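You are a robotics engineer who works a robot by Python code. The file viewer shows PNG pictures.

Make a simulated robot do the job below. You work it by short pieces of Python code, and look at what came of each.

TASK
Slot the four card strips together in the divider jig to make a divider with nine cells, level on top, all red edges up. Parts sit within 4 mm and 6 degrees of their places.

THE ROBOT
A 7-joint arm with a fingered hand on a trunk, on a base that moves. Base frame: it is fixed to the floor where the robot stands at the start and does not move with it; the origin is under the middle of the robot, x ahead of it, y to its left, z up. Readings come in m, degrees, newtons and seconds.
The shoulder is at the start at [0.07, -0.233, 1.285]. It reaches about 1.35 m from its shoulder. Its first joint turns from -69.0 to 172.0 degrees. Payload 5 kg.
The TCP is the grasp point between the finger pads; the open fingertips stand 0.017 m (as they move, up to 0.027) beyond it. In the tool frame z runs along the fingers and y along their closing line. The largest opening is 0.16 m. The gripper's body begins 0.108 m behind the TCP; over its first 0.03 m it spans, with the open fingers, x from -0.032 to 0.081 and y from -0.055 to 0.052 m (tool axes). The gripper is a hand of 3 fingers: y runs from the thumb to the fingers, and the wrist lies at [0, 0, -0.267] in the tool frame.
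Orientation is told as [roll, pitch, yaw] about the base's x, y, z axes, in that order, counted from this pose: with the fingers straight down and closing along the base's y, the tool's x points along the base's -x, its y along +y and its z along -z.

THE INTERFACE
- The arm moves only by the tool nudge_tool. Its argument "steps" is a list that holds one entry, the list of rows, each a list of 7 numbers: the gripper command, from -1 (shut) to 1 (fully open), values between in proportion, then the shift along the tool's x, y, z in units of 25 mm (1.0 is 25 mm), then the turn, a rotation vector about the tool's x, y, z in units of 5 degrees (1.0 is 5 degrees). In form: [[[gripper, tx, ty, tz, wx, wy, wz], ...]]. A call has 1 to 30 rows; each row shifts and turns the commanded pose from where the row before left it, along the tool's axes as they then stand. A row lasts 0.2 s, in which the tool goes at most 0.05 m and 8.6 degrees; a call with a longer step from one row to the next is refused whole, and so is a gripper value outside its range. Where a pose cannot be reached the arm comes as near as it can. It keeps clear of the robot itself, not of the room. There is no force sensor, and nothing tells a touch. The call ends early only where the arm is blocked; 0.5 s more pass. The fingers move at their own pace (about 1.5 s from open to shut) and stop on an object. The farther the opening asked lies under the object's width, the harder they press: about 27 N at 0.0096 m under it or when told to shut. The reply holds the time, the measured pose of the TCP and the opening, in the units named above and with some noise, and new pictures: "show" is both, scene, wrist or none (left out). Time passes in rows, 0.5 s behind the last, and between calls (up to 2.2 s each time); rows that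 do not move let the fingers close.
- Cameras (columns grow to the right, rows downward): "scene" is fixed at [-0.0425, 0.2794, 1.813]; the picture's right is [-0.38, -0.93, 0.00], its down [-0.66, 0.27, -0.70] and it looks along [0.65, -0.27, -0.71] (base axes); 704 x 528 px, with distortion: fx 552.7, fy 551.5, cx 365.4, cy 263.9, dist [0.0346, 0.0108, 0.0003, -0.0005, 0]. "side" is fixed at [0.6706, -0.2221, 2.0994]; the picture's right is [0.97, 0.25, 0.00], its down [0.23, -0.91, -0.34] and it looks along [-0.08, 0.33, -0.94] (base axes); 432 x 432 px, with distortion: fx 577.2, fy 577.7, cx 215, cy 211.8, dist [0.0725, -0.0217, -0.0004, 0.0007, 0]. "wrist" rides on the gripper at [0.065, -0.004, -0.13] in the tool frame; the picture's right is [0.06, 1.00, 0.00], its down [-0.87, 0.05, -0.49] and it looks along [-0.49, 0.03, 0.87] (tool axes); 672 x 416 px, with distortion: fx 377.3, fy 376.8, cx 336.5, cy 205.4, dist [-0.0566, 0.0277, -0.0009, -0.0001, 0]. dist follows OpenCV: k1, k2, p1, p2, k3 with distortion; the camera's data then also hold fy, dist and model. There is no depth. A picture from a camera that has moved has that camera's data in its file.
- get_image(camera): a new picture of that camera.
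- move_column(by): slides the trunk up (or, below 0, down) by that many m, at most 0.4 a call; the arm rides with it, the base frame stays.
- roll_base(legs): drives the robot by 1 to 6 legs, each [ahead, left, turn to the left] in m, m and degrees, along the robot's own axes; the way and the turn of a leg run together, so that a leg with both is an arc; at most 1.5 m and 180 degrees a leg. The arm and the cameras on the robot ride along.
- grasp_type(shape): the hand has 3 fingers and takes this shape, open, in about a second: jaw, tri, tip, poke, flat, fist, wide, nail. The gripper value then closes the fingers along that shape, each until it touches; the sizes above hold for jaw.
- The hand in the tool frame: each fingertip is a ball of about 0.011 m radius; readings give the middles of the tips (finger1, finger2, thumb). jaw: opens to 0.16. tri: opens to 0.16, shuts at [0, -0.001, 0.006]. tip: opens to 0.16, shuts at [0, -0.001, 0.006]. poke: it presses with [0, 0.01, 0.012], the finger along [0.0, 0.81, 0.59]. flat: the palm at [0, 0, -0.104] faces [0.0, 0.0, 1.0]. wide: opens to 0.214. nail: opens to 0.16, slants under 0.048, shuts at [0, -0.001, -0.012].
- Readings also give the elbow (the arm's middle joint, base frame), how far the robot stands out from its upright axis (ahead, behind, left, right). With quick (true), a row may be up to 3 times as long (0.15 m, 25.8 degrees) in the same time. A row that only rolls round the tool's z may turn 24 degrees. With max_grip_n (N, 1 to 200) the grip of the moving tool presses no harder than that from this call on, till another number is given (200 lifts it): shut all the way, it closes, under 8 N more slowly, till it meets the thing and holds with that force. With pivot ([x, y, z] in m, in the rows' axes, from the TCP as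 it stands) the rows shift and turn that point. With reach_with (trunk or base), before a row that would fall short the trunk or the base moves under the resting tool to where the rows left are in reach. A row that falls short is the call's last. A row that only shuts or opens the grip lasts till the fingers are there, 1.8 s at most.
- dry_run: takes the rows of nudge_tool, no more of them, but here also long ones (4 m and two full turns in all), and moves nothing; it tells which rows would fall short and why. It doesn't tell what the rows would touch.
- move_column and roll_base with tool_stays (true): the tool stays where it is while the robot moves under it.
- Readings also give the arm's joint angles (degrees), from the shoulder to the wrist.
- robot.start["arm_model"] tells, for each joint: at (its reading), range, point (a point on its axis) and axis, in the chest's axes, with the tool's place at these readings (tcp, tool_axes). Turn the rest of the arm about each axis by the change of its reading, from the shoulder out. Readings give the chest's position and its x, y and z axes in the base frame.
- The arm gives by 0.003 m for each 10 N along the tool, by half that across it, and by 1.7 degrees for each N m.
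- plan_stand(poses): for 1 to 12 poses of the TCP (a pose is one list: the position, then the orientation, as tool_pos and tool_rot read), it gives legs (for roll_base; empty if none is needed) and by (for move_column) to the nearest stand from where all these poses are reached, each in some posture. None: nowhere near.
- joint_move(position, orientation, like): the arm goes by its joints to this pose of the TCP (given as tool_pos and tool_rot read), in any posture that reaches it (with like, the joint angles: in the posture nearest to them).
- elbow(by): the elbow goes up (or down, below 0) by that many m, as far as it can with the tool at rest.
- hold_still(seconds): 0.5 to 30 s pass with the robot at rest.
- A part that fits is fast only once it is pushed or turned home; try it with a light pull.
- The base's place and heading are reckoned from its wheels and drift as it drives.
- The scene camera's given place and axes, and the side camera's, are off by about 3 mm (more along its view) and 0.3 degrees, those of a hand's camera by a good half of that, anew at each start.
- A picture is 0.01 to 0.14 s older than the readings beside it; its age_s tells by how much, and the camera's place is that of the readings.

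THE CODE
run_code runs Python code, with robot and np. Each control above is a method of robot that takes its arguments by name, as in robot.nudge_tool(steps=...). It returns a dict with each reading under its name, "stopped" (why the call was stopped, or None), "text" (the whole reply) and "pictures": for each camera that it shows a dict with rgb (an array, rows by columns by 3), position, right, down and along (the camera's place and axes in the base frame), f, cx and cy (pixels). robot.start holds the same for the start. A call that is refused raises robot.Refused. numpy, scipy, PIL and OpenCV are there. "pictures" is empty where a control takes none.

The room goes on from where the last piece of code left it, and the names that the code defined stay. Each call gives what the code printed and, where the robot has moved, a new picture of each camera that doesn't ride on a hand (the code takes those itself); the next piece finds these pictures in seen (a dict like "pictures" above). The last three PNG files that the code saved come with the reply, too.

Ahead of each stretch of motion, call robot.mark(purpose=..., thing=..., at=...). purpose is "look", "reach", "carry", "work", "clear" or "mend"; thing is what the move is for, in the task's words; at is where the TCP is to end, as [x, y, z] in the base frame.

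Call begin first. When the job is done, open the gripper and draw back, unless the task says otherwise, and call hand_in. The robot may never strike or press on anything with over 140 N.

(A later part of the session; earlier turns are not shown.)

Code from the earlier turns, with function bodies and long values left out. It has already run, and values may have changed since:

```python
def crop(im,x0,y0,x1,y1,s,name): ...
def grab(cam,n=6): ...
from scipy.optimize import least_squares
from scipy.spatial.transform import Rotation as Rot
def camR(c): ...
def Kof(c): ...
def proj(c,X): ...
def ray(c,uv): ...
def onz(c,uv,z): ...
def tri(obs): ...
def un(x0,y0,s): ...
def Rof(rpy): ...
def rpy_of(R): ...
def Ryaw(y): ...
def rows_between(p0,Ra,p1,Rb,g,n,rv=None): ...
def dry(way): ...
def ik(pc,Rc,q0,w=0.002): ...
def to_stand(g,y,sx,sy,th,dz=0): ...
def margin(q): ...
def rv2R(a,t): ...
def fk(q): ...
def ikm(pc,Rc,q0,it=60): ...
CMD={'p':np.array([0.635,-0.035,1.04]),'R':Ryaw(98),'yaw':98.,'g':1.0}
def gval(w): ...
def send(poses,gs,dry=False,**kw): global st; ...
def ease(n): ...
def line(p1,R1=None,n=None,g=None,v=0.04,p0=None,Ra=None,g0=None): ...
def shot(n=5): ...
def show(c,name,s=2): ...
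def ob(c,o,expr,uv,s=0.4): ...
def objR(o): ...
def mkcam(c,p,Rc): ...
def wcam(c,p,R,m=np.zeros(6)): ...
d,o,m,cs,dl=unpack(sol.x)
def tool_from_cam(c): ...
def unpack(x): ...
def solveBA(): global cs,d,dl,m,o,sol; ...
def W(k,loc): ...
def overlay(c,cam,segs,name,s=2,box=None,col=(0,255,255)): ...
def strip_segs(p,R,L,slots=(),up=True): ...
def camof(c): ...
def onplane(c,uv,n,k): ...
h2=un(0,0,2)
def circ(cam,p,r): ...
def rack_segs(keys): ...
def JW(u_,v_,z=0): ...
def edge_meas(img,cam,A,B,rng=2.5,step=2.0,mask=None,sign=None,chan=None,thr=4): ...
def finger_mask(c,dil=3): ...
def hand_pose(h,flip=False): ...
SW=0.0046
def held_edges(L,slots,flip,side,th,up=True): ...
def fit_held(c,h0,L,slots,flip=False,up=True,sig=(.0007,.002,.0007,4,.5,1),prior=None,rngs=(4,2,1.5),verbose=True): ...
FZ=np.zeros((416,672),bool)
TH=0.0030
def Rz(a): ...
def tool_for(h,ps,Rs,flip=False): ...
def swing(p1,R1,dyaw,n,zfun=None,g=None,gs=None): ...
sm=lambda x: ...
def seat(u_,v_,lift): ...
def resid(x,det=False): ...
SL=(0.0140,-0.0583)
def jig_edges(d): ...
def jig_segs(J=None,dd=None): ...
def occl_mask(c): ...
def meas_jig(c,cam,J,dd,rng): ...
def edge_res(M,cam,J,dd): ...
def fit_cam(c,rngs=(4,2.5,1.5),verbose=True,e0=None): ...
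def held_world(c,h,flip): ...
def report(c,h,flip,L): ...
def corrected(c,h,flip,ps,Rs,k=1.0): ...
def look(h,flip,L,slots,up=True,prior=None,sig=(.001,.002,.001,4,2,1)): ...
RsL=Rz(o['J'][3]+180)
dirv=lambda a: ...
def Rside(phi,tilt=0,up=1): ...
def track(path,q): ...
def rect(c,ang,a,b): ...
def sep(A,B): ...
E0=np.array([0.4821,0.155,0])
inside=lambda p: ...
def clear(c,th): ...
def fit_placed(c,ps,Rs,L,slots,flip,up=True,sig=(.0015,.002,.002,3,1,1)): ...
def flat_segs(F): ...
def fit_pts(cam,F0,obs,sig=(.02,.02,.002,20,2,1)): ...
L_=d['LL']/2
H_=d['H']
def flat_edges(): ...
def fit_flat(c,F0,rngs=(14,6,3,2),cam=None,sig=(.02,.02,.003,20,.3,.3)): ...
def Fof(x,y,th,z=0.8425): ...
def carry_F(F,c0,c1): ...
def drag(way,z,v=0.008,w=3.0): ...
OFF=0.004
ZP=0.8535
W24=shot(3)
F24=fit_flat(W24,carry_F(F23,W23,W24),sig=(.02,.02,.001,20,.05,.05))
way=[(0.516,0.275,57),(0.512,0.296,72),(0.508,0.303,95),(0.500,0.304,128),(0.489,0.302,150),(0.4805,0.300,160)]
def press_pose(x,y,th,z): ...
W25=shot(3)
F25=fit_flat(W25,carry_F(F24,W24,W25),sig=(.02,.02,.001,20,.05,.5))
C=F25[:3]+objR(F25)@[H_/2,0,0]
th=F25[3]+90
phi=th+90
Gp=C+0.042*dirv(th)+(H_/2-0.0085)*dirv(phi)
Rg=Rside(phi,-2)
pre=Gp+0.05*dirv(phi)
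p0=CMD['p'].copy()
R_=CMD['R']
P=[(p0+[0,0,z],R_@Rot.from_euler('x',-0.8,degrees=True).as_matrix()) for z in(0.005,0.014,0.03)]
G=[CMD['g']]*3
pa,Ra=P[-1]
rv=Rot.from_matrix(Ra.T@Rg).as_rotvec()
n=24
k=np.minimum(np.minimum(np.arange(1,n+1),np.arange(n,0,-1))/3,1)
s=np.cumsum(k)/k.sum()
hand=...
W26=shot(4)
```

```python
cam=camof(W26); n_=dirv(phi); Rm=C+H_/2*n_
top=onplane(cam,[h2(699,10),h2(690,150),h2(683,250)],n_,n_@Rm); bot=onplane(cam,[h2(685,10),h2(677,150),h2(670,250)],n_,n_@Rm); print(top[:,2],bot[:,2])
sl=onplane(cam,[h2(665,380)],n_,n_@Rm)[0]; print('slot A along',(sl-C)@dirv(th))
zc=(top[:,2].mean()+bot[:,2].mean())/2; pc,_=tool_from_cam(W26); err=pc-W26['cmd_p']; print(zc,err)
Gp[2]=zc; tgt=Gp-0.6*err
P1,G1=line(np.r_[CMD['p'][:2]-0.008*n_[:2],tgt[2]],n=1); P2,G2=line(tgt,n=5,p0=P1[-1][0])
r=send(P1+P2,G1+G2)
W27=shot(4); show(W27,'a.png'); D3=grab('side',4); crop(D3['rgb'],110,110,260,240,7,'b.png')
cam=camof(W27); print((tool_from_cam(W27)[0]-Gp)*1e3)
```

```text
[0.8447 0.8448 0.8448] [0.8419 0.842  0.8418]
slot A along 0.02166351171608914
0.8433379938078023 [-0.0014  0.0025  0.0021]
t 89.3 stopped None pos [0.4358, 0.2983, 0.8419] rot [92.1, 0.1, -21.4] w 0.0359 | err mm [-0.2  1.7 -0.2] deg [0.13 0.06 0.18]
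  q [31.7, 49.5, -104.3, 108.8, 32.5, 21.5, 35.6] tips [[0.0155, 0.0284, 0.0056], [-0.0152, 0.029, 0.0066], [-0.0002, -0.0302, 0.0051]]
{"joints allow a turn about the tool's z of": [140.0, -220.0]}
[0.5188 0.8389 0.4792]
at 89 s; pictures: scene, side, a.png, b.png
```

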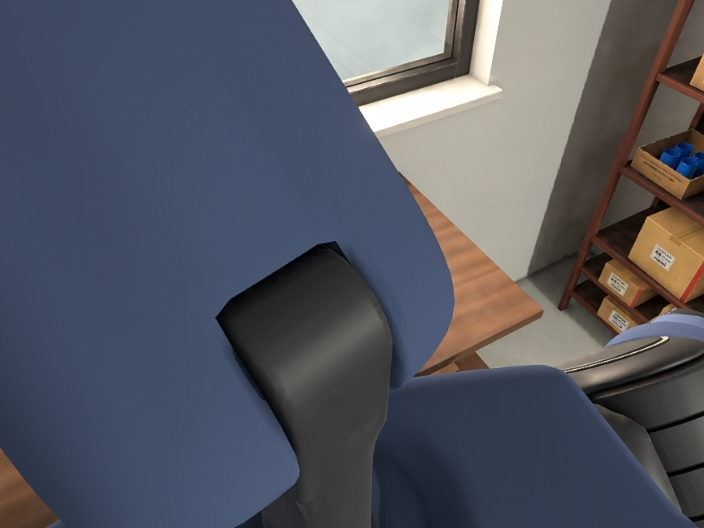

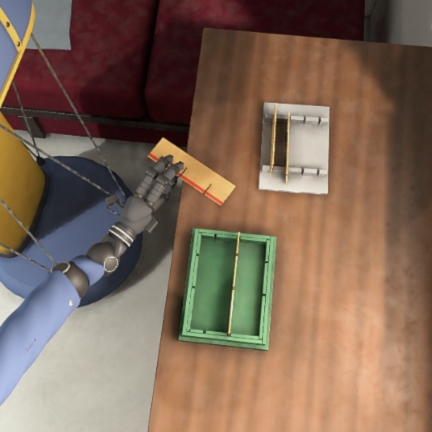

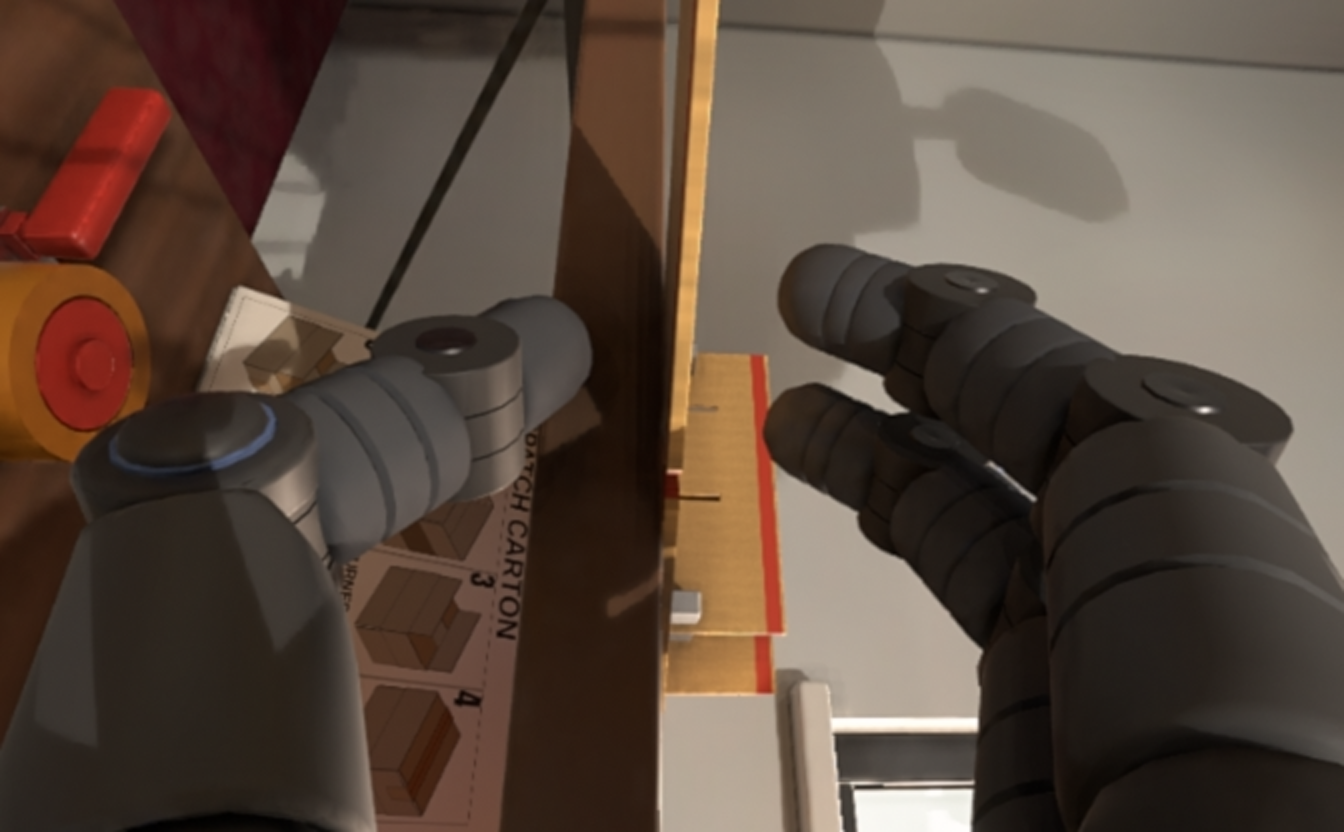

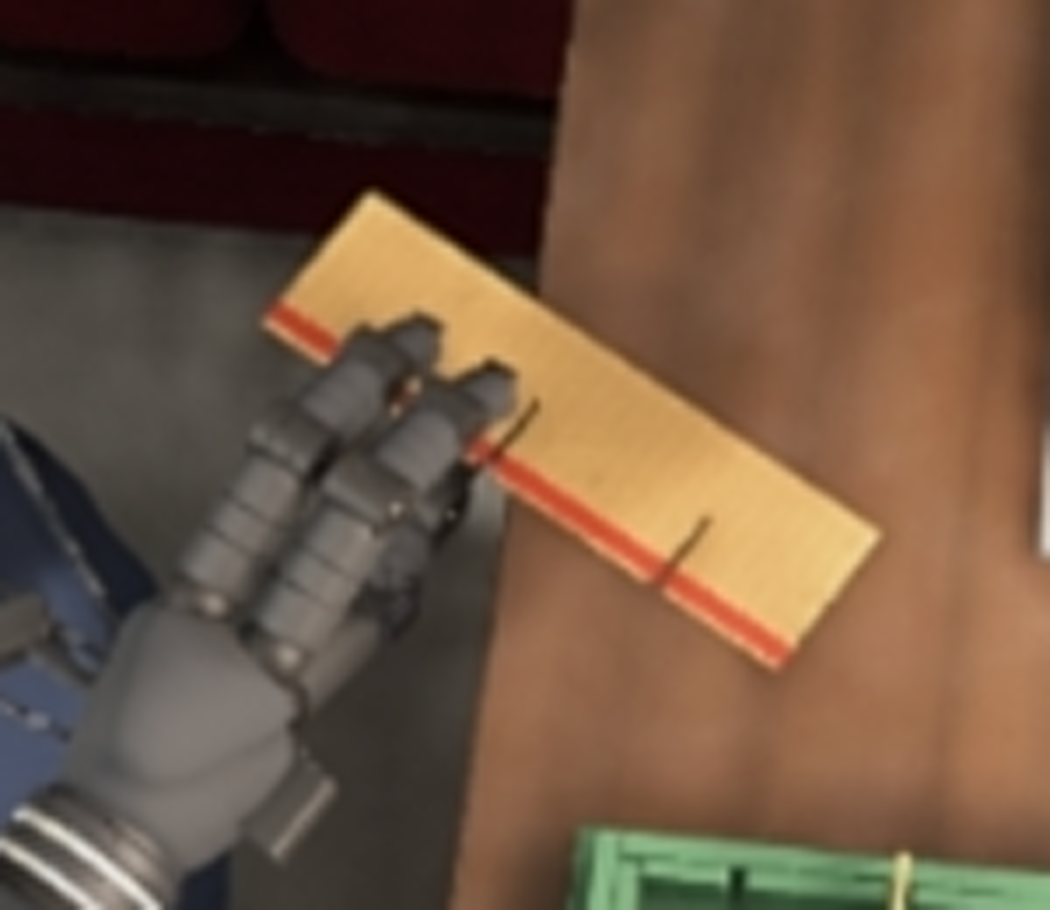

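```python
crop(W26['rgb'],310,165,360,215,14,'a.png'); crop(W27['rgb'],310,215,360,265,14,'b.png')
d3=un(110,110,7)
X=onz(cs['D0'],[d3(262,323),d3(372,188),d3(882,535),d3(778,671)],0.844); print(X, X.mean(0), C)
X,e=tri([(camof(W26),h2(666,368)),(camof(W27),h2(675,470))]); p,R=tool_from_cam(W27); print(R.T@(X-p),e)
```

```text
[[0.3652 0.3154 0.844 ]
 [0.3874 0.3741 0.844 ]
 [0.5893 0.2919 0.844 ]
 [0.5673 0.236  0.844 ]] [0.4773 0.3043 0.844 ] [0.4818 0.302  0.8428]
[-0.0152 -0.0006 -0.0125] [array([ 0.66, -0.06]), array([-0.86,  0.08])]
at 89 s; pictures: a.png, b.png
```

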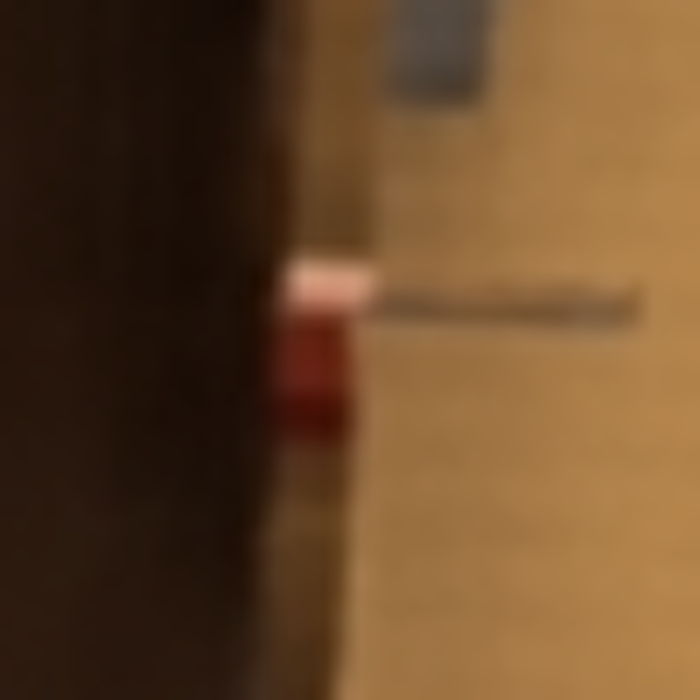

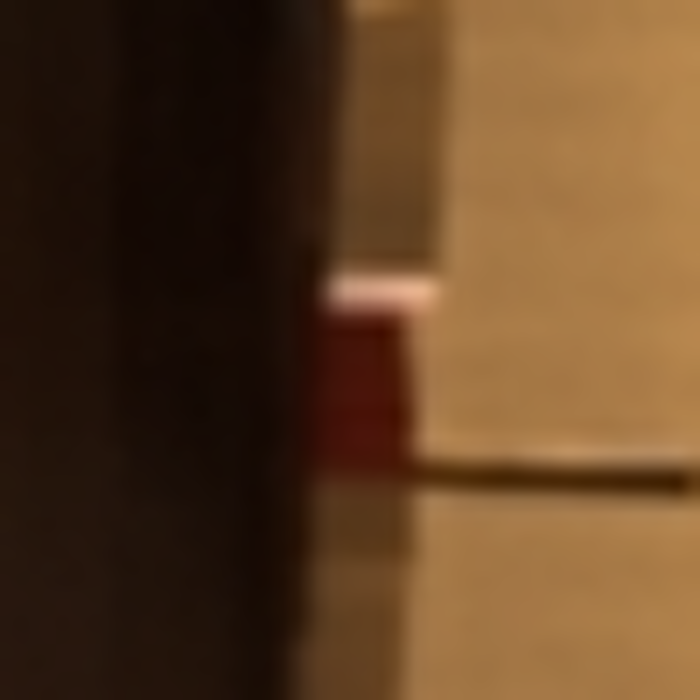

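```python
p1=CMD['p']+CMD['R']@np.array([0.004,-0.0006,0])
r=send([(p1,CMD['R'])]*4,[CMD['g'],CMD['g'],-1,-1],max_grip_n=8)
W28=shot(4); show(W28,'a.png')
```

```text
t 91.7 stopped None pos [0.4339, 0.2997, 0.8422] rot [92.2, 0.0, -21.5] w 0.0001 | err mm [1.6 1.6 0.7] deg [ 0.19 -0.07  0.08]
  q [31.5, 49.4, -104.3, 109.0, 32.5, 21.3, 35.4] tips [[0.0154, 0.0116, 0.006], [-0.0149, 0.0121, 0.0061], [0.0001, -0.0087, 0.0051]]
{"joints allow a turn about the tool's z of": [140.0, -220.0]}
at 92 s; pictures: scene, side, a.png
```

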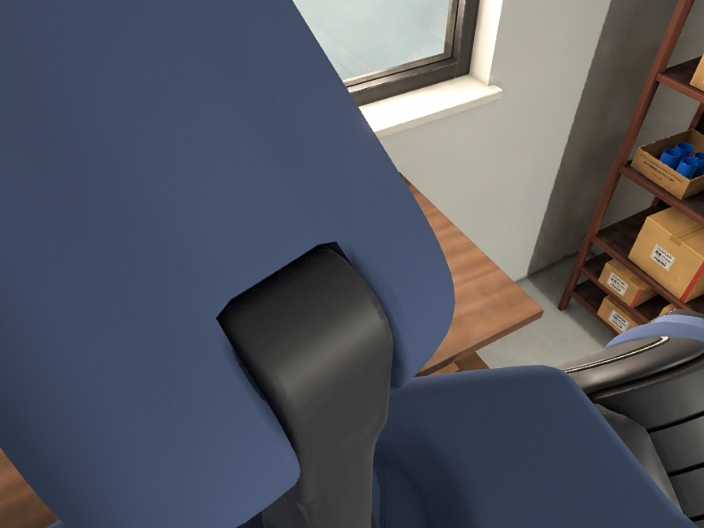

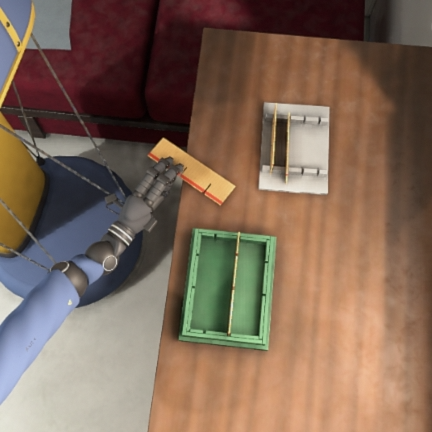

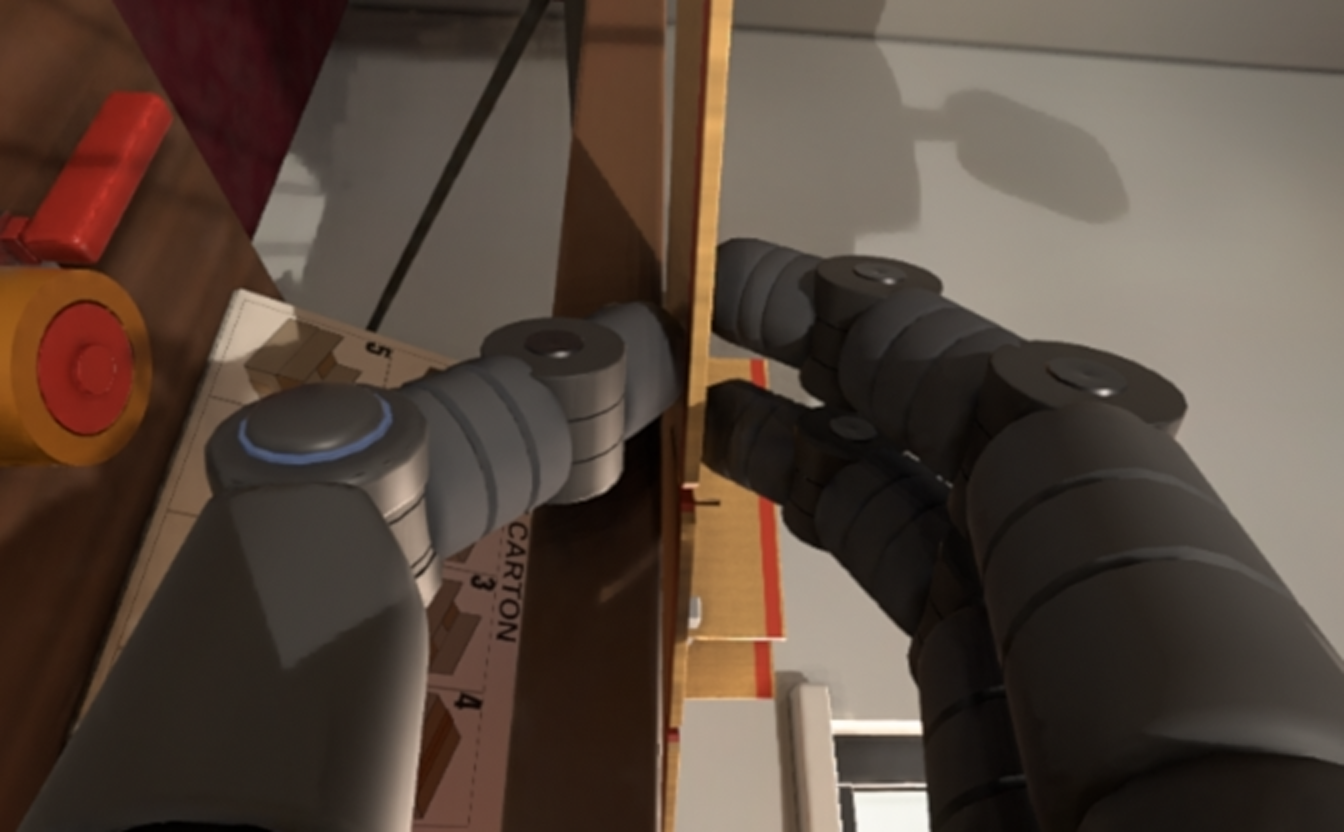

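```python
h2_=[-0.039,0.0005,-0.011,3.0,0,0]
pt,Rt=tool_for(h2_,seat(d['u1'],0,d['h']+0.05),RsL,True); print(pt,rpy_of(Rt))
robot.mark(purpose="carry",thing="long card strip",at=tool_for(h2_,seat(d['u1'],0,0),RsL,True)[0].tolist())
p0=CMD['p'].copy(); r0=rpy_of(CMD['R']); r1=rpy_of(Rt); print(r0)
P=[(p0+[0,0,z],CMD['R']) for z in(0.006,0.018,0.036)]; pa=P[-1][0]; n=27
k=np.minimum(np.minimum(np.arange(1,n+1),np.arange(n,0,-1))/3,1); s=np.cumsum(k)/k.sum()
for i,a in enumerate(s):
    p=pa+(pt-pa)*np.array([sm((a-.03)/.75),sm((a-.2)/.8),0]); p[2]=pa[2]+(0.995-pa[2])*(1-(1-min(1,(i+1)/10))**2)+(pt[2]-0.995)*sm((a-.8)/.2)
    P.append((p,Rof([r0[0]+(r1[0]-r0[0])*min(1,a/.8),r0[1]+(r1[1]-r0[1])*a,r0[2]+(r1[2]-r0[2])*a])))
G=[-1]*len(P); print(send(P,G,dry=True)['text'])
hs=np.array([[x,0,z] for x in(.07,-.148) for z in(-.011,.048)])
for p,R in P[::2]:
    X=p+hand@R.T; Y=p+hs@R.T; print(p.round(3),'hand low',np.round(min([x[2] for x in X if inside(x)>-.005]+[9]),3),'strip low',Y[:,2].min().round(3),'far end',Y[3].round(3),'wrist',(p-0.267*R[:,2]).round(2))
print(max(np.degrees(np.linalg.norm(Rot.from_matrix(a[1].T@b[1]).as_rotvec())) for a,b in zip(P,P[1:])))
```

```text
[0.596  0.0081 0.9816] [ 3.      0.     98.1555]
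[ 92.       0.     -21.5765]
every row is in reach
fingertips at the last pose, as now bent (base frame): [[0.586, -0.008, 0.977], [0.582, 0.022, 0.977], [0.605, 0.01, 0.977]]
[0.432 0.298 0.847] hand low 0.808 strip low 0.847 far end [0.588 0.288 0.849] wrist [0.33 0.05 0.84]
[0.432 0.298 0.877] hand low 0.838 strip low 0.877 far end [0.588 0.288 0.879] wrist [0.33 0.05 0.87]
[0.432 0.298 0.92 ] hand low 0.879 strip low 0.918 far end [0.588 0.301 0.918] wrist [0.36 0.04 0.93]
[0.439 0.298 0.953] hand low 0.91 strip low 0.943 far end [0.592 0.326 0.943] wrist [0.41 0.04 1.01]
[0.454 0.298 0.976] hand low 0.933 strip low 0.96 far end [0.6   0.349 0.96 ] wrist [0.46 0.05 1.07]
[0.475 0.29  0.99 ] hand low 0.947 strip low 0.967 far end [0.611 0.362 0.967] wrist [0.52 0.06 1.12]
[0.499 0.268 0.995] hand low 0.953 strip low 0.965 far end [0.623 0.357 0.965] wrist [0.58 0.07 1.16]
[0.526 0.235 0.995] hand low 0.955 strip low 0.96 far end [0.635 0.34  0.96 ] wrist [0.62 0.08 1.19]
[0.551 0.196 0.995] hand low 0.958 strip low 0.955 far end [0.645 0.313 0.955] wrist [0.65 0.08 1.22]
[0.572 0.153 0.995] hand low 0.963 strip low 0.952 far end [0.651 0.28  0.952] wrist [0.66 0.08 1.24]
[0.588 0.11  0.995] hand low 0.967 strip low 0.949 far end [0.651 0.245 0.949] wrist [0.65 0.07 1.25]
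[0.596 0.071 0.995] hand low 0.973 strip low 0.947 far end [0.642 0.211 0.947] wrist [0.63 0.06 1.26]
[0.596 0.038 0.994] hand low 0.975 strip low 0.946 far end [0.622 0.184 0.946] wrist [0.61 0.04 1.26]
[0.596 0.016 0.986] hand low 0.967 strip low 0.938 far end [0.597 0.164 0.938] wrist [0.61 0.02 1.25]
[0.596 0.008 0.982] hand low 0.963 strip low 0.934 far end [0.577 0.155 0.934] wrist [0.61 0.01 1.25]
6.536676936633514
at 92 s; pictures: scene, side
```

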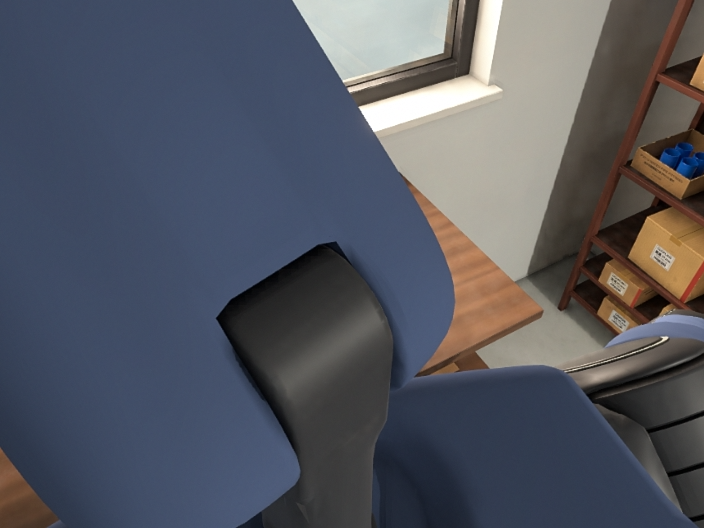

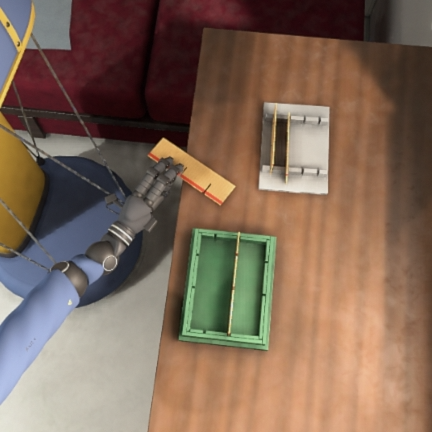

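```python
P=[(p+[0,0,0.01*sm((i-3)/8)*(1-sm((i-24)/5))],R) for i,(p,R) in enumerate(P)]
r=send(P,G)
W29=shot(4); show(W29,'a.png')
```

```text
t 98.0 stopped None pos [0.5959, 0.0092, 0.9821] rot [3.0, -0.1, 98.0] w 0.0 | err mm [-0.1  1.1  0.5] deg [ 0.1   0.01 -0.16]
  q [104.3, 45.3, -124.9, 119.7, -65.2, -0.5, -27.2] tips [[0.0153, 0.0114, 0.006], [-0.0153, 0.0129, 0.0063], [0.0001, -0.0087, 0.0051]]
{"joints allow a turn about the tool's z of": [200.0, -140.0]}
at 98 s; pictures: scene, side, a.png
```

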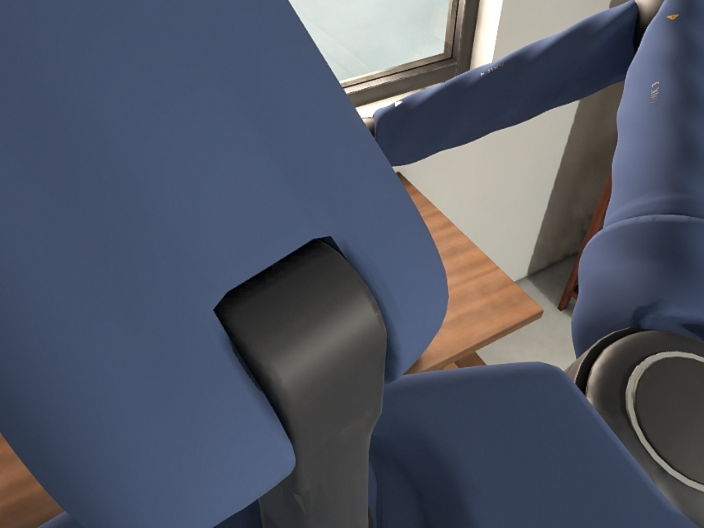

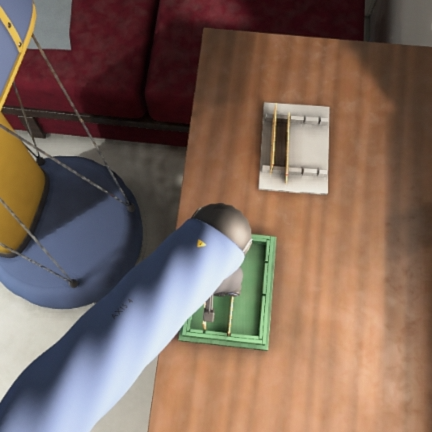

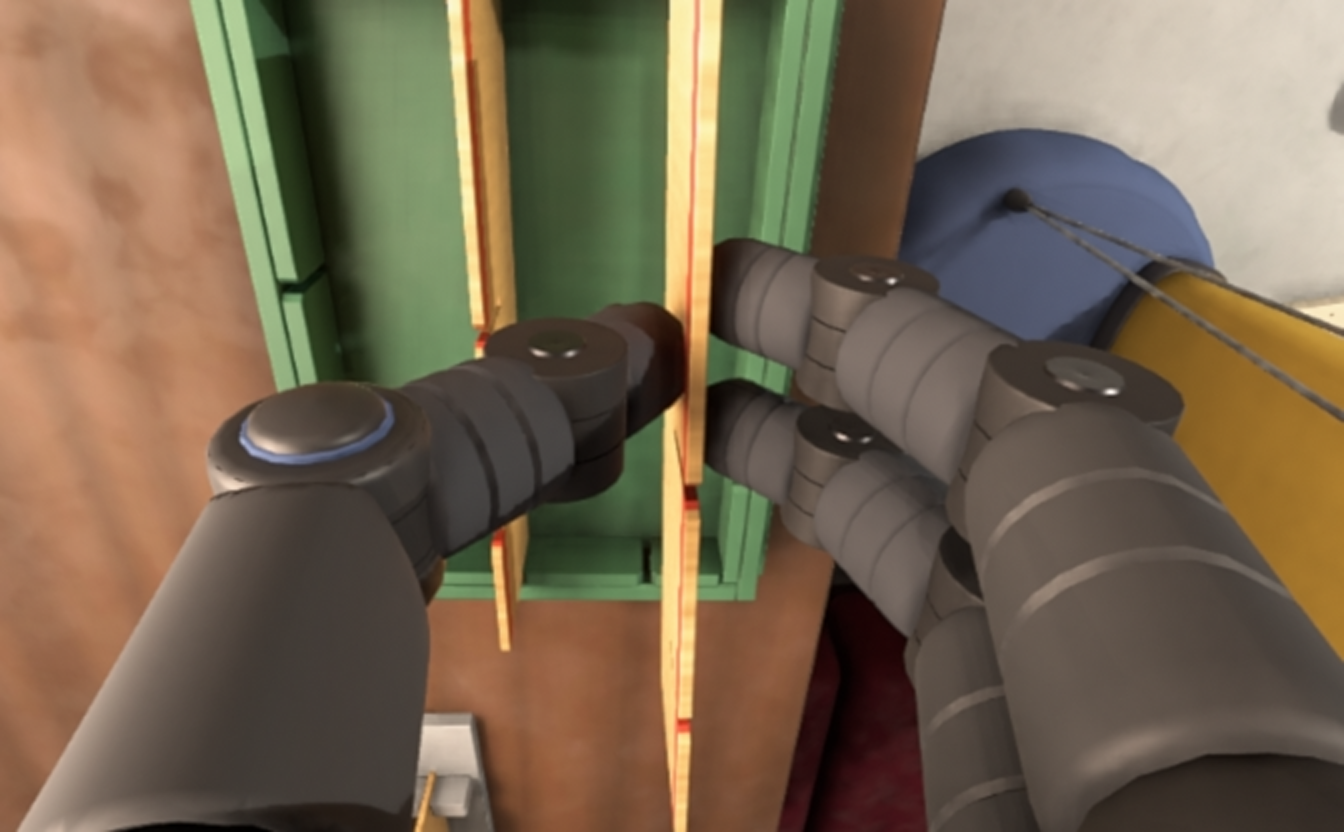

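```python
W29=shot(10); fit_cam(W29)
h29=fit_held(W29,[-0.038,0.004,-0.011,4.5,0,-1.2],d['LL'],SL,flip=True,sig=(.003,.003,.003,4,1.5,2),rngs=(8,4,2,1.5))
report(W29,h29,True,d['LL'])
sg=strip_segs(*held_world(W29,h29,True),d['LL'],SL)
crop(W29['rgb'],315,200,375,275,14,'a.png'); crop(W29['rgb'],310,305,370,385,14,'b.png'); overlay(W29,W29['cam'],sg+jig_segs()+strip_segs(seat(d['u2'],0,-.002),RsL,d['LL'],SL),'c.png',3,(80,0,460,416))
```

```text
cam corr mm [-0.36 -0.69  1.13] deg [-0.12 -0.11 -0.45] {'ai': (66, 0.03, 0.21), 'ao': (47, -0.06, 0.19), 'bi': (16, 0.13, 0.08), 'bo': (18, -0.0, 0.12), 'gu': (3, 0.15, 0.09), 'gv': (7, -0.21, 0.65)}
held: xyz mm [-44.22   4.51  -6.81] roll,pitch,yaw [ 4.3   2.05 -2.69] th 3.88 {'bot': (96, 0.07, 0.34), 'endv': (16, 0.15, 0.34), 'mouth0': (3, -0.01, 0.03), 'mouth1': (3, 0.0, 0.09), 'topred': (92, 0.07, 0.46), 'topsil': (121, -0.01, 0.13)}
   top mid [-45.79   6.81 106.35]
   bot +y [ -40.14 -103.41   51.78]
   bot -y [-48.58 112.98  44.07]
   top +y [ -41.57 -101.38  110.21]
   top -y [-50.   115.01 102.5 ]
at 98 s; pictures: a.png, b.png, c.png
```

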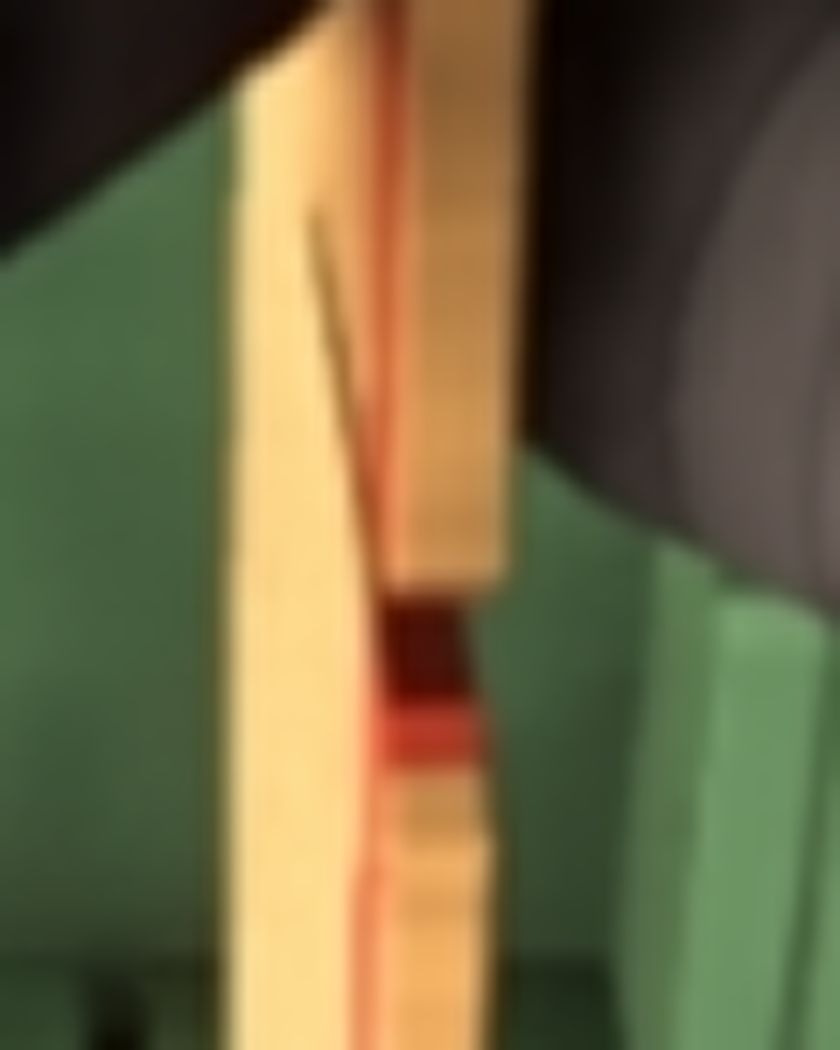

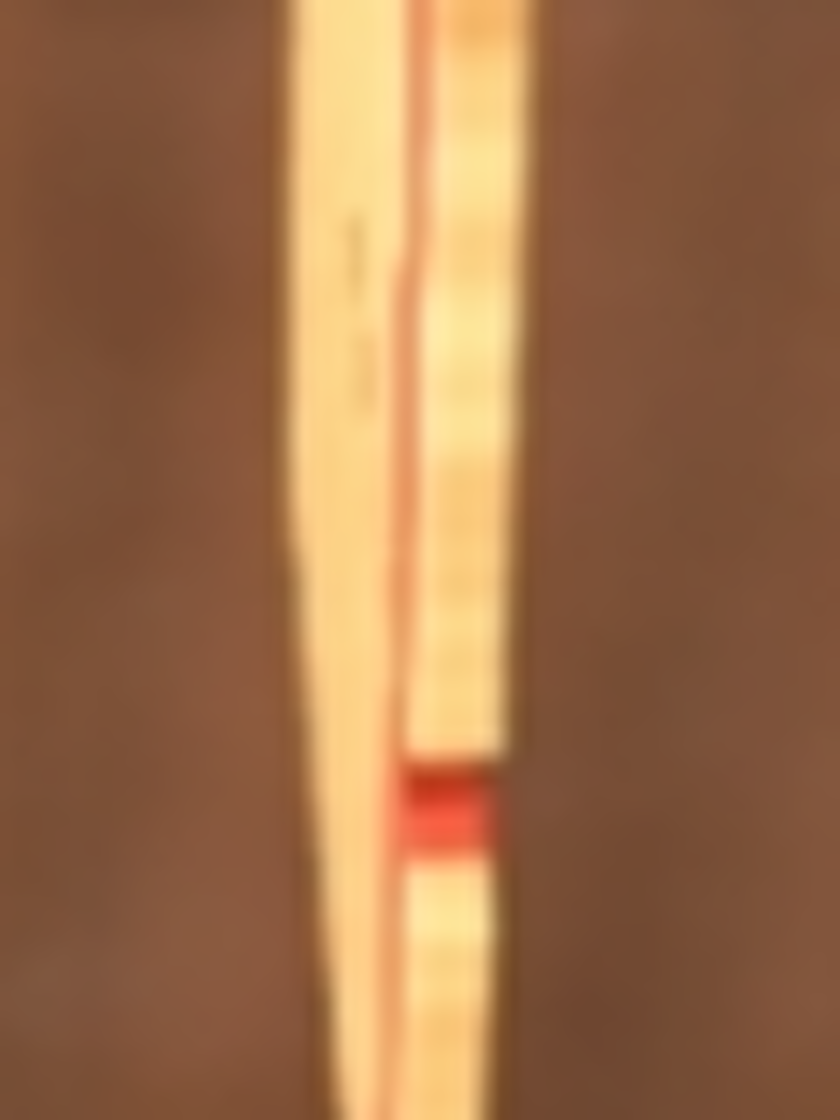

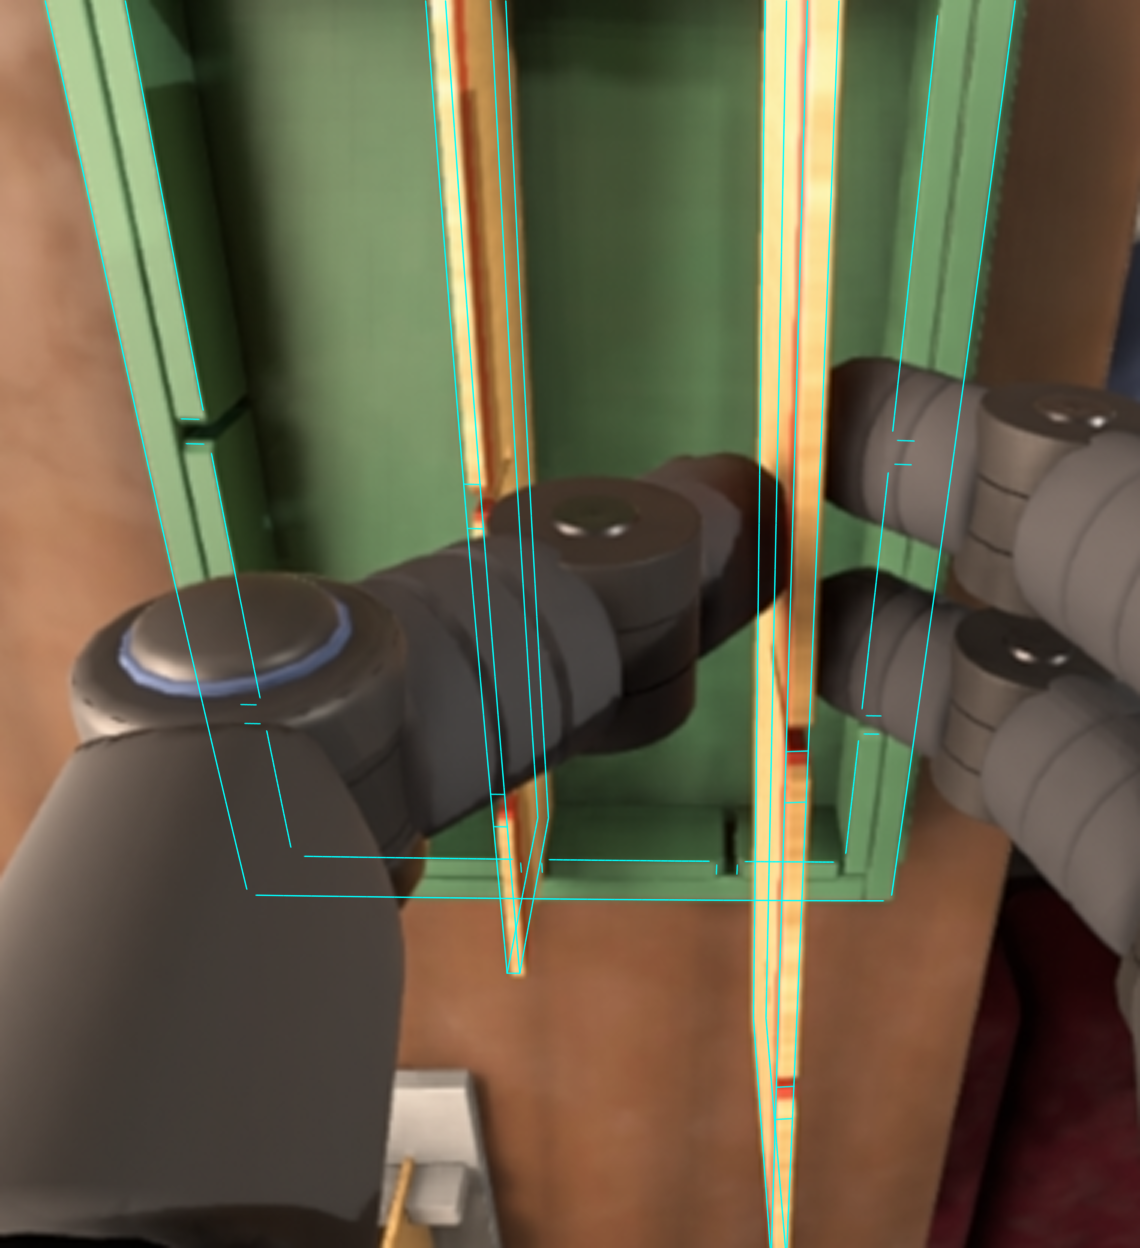

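```python
d['h']=0.0238
def fit_held(c,h0,L,slots,flip=False,up=True,sig=(.0007,.002,.0007,4,.5,1),prior=None,rngs=(4,2,1.5),verbose=True,man=(),auto=True):
    cam=wcam(c,np.zeros(3),np.eye(3),m); h=np.r_[h0,TH]; prior=np.array(h0 if prior is None else prior,float); mk=finger_mask(c,2)
    mres=lambda p,R:[(proj(cam,p+R@np.array(l))[0,1]-v)/s for l,v,s in man]
    if man: h[:6]=least_squares(lambda x:np.r_[mres(*hand_pose(x,flip)),(x-prior)/np.array(sig)],h[:6],x_scale=[.001]*3+[1]*3).x
    for rng in rngs:
        p,R=hand_pose(h,flip); side=np.sign((R.T@(cam['position']-p))[0]); M=[]
        for i,(nm,a,b,s) in enumerate(held_edges(L,slots,flip,side,h[6],up)):
            if s<1 and not auto: continue
            if nm=='topred' and rng>3: continue
            ch_={'topred':(0,1,0),'bot':(1,0,-1),'endv':(1,0,-1)}.get(nm,(1,0,-.5) if s>=1 else (.3,1,0))
            for t,q,nn,g in edge_meas(c['f32'],cam,p+R@np.array(a),p+R@np.array(b),1.2 if nm=='topred' else (min(rng,3) if s<1 else rng),step=3 if s>=1 else 1.5,mask=None if s<1 else (mk&FZ),chan=ch_,thr=8): M.append((i,t,q,nn,s*(2 if nm=='topred' else 1),nm))
        def f(x,raw=False):
            p,R=hand_pose(x,flip); E=held_edges(L,slots,flip,side,x[6],up)
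            X=np.array([np.array(E[i][1])*(1-t)+np.array(E[i][2])*t for i,t,*_ in M])@R.T+p
            e=((proj(cam,X)-np.array([a[2] for a in M]))*np.array([a[3] for a in M])).sum(1)
            if raw: return e
            return np.r_[e/np.array([a[4] for a in M])/0.6,np.repeat(mres(p,R),4)/2,np.repeat((x[:6]-prior)/np.array(sig),4)/2,[(x[6]-TH)/.0001]*4]
        h=least_squares(f,h,loss='soft_l1',f_scale=0.7,x_scale=[.001,.001,.001,1,1,1,.001]).x
    e=f(h,True); nm=np.array([a[5] for a in M])
    if verbose: print('held: xyz mm',(h[:3]*1e3).round(2),'roll,pitch,yaw',h[3:6].round(2),'th',round(h[6]*1e3,2),{str(k):(int((nm==k).sum()),float(np.median(e[nm==k]).round(2)),float(np.std(e[nm==k]).round(2))) for k in np.unique(nm)},'man',np.round([a*b[2] for a,b in zip(mres(*hand_pose(h,flip)),man)],2))
    return h[:6]
ca=un(315,200,14); cb=un(310,305,14)
man=[((0,SL[0]+SW,0),ca(0,588)[1],.2),((0,SL[0]-SW,0),ca(0,838)[1],.6),((0,SL[1]+SW,0),cb(0,757)[1],.2),((0,SL[1]-SW,0),cb(0,935)[1],.8),((0,SL[0]+.0018,-.0295),ca(0,205)[1],1.2),((0,-L_,-H_),cb(0,490)[1],1.5)]
h29=fit_held(W29,[-0.040,0.0045,-0.009,4.3,1.5,-2.6],d['LL'],SL,flip=True,sig=(.004,.003,.003,4,2,2),man=man,auto=False)
report(W29,h29,True,d['LL'])
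sg=strip_segs(*held_world(W29,h29,True),d['LL'],SL)
overlay(W29,W29['cam'],sg,'a.png',7,(290,190,400,416))
D4=grab('side',10); overlay(D4,cs['D0'],sg+jig_segs()+strip_segs(seat(d['u2'],0,0),RsL,d['LL'],SL),'b.png',12,(175,290,275,355)); crop(D4['rgb'],175,290,275,355,12,'c.png')
```

```text
held: xyz mm [-40.56   4.77  -6.63] roll,pitch,yaw [ 5.18  0.76 -2.63] th 3.05 {'bot': (96, 0.01, 0.32), 'endv': (16, -0.08, 0.26), 'topred': (116, 0.14, 0.19), 'topsil': (121, -0.02, 0.13)} man [-0.    0.25  0.08 -1.09 -4.22 -0.24]
   top mid [-46.1    3.16 106.2 ]
   bot +y [ -39.84 -105.79   49.19]
   bot -y [-47.82 110.74  46.34]
   top +y [ -42.11 -105.1   107.62]
   top -y [-50.09 111.43 104.77]
at 98 s; pictures: a.png, b.png, c.png
```

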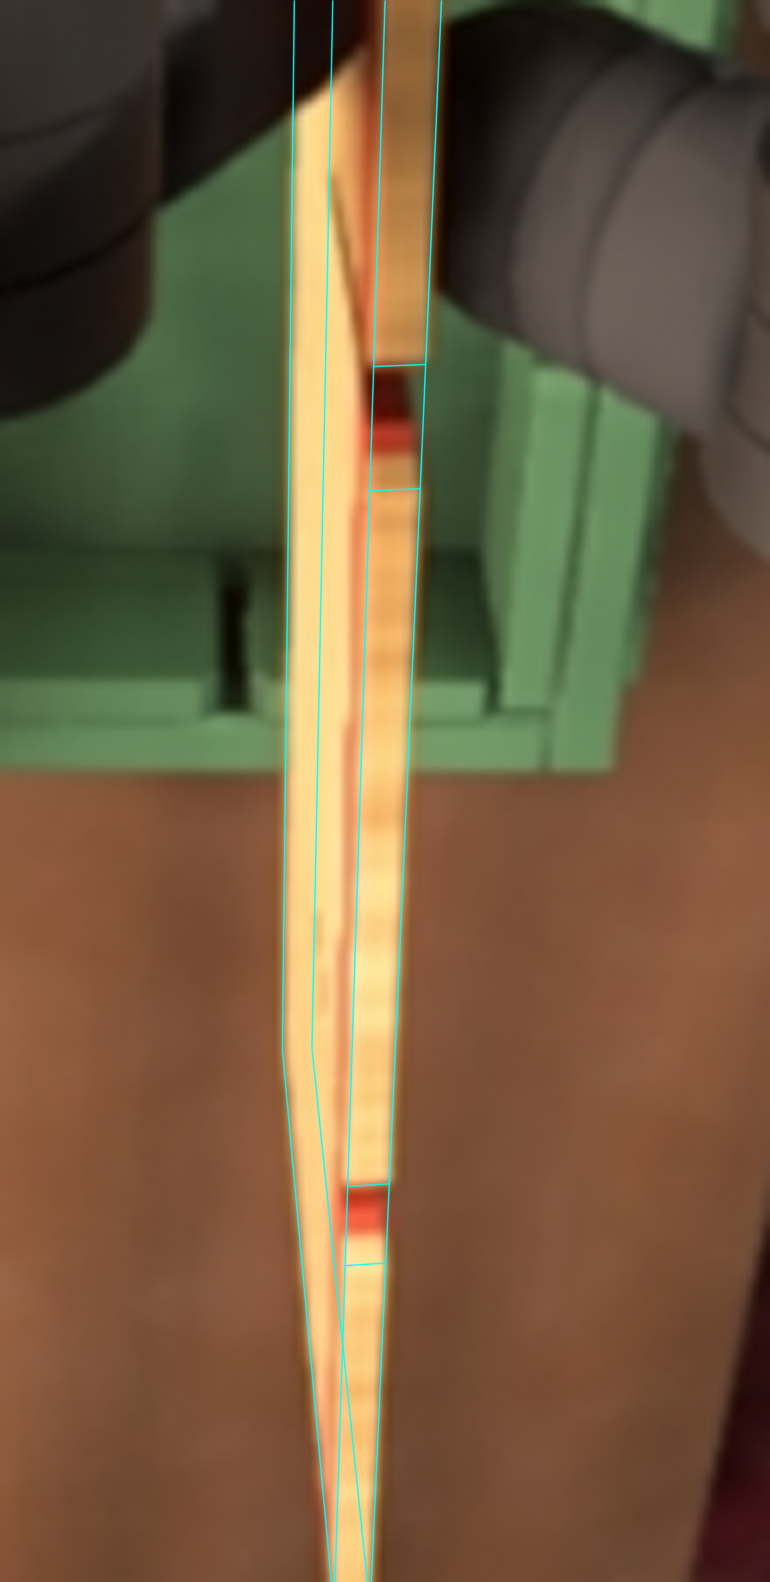

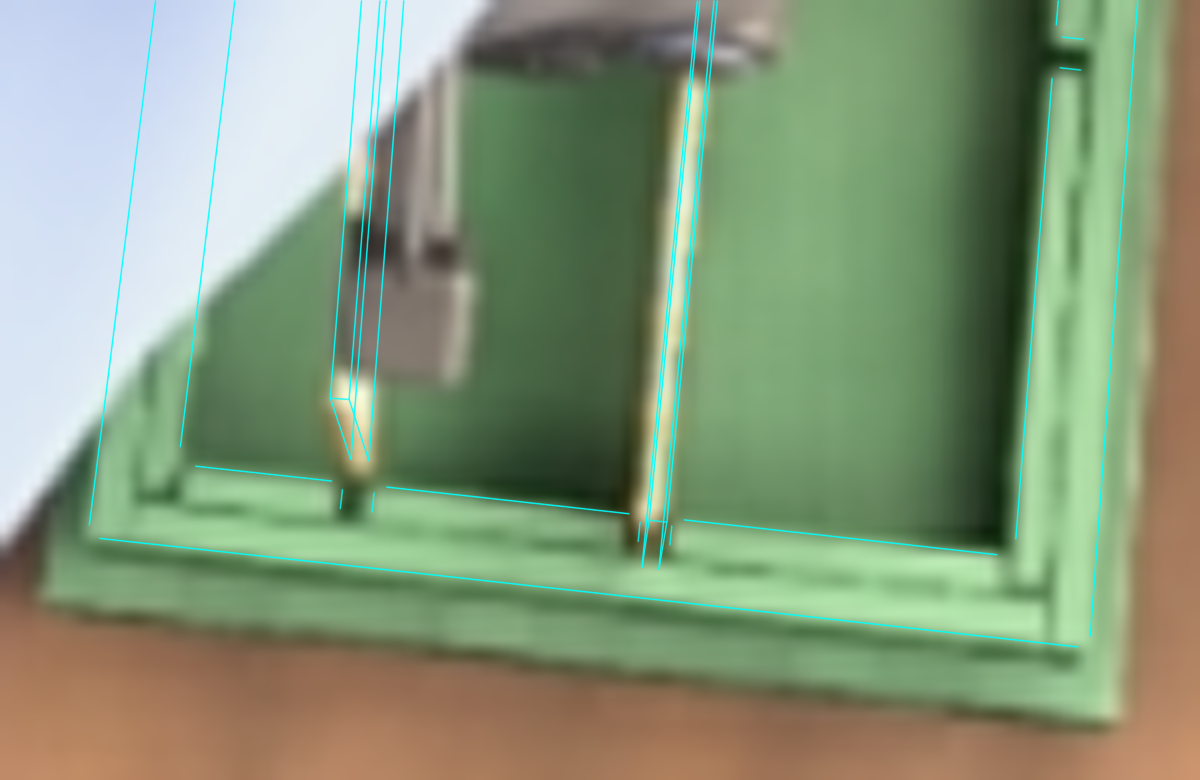

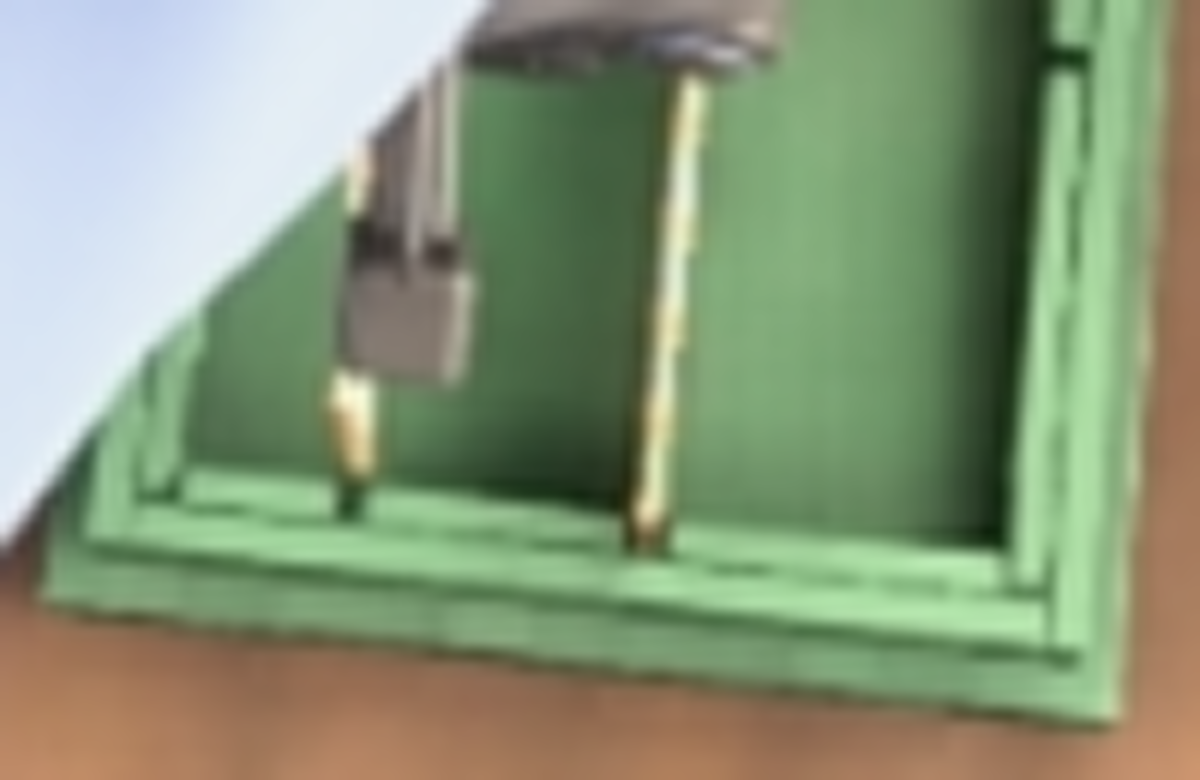

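```python
def look(h,flip,L,slots,up=True,prior=None,sig=(.0007,.002,.0007,4,1,1),n=5):
    c=shot(n); fit_cam(c); h=fit_held(c,h,L,slots,flip=flip,up=up,sig=sig,prior=prior); report(c,h,flip,L); return c,h
pt,Rt=corrected(W29,h29,True,seat(d['u1'],0,d['h']+0.006),RsL,k=0.9)
r=send(*line(pt,Rt,n=5))
c,hh=look(h29,True,d['LL'],SL)
overlay(c,c['cam'],strip_segs(*held_world(c,hh,True),d['LL'],SL)+jig_segs(),'a.png',3,(80,0,500,416))
```

```text
t 99.5 stopped None pos [0.6003, 0.0049, 0.9413] rot [5.0, -0.6, 96.4] w 0.0 | err mm [ 0.8 -0.5  2. ] deg [0.   0.   0.17]
  q [99.7, 44.9, -124.2, 115.7, -64.4, -0.8, -28.7] tips [[0.0153, 0.0114, 0.006], [-0.0143, 0.011, 0.0059], [0.0001, -0.0087, 0.0051]]
{"joints allow a turn about the tool's z of": [200.0, -140.0]}
cam corr mm [ 0.48 -0.27  1.33] deg [-0.17  0.22 -0.02] {'ai': (69, 0.1, 0.22), 'ao': (41, -0.14, 0.18), 'bi': (50, -0.0, 0.16), 'bo': (21, 0.13, 0.18), 'gu': (2, -0.5, 0.15), 'gv': (7, 0.23, 0.27)}
held: xyz mm [-40.79   4.29  -7.12] roll,pitch,yaw [ 4.59 -0.56 -2.16] th 3.07 {'bot': (97, 0.0, 0.15), 'endv': (16, -0.08, 0.19), 'mouth0': (3, -0.05, 0.19), 'mouth1': (2, 0.0, 0.01), 'topred': (122, 0.18, 0.18), 'topsil': (122, -0.03, 0.12)} man []
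   top mid [-39.61  -1.96  65.16]
   bot +y [ -39.71 -108.9     4.13]
   bot -y [-40.92 107.73   9.26]
   top +y [ -39.   -110.28   62.59]
   top -y [-40.22 106.35  67.73]
at 99 s; pictures: scene, side, a.png
```

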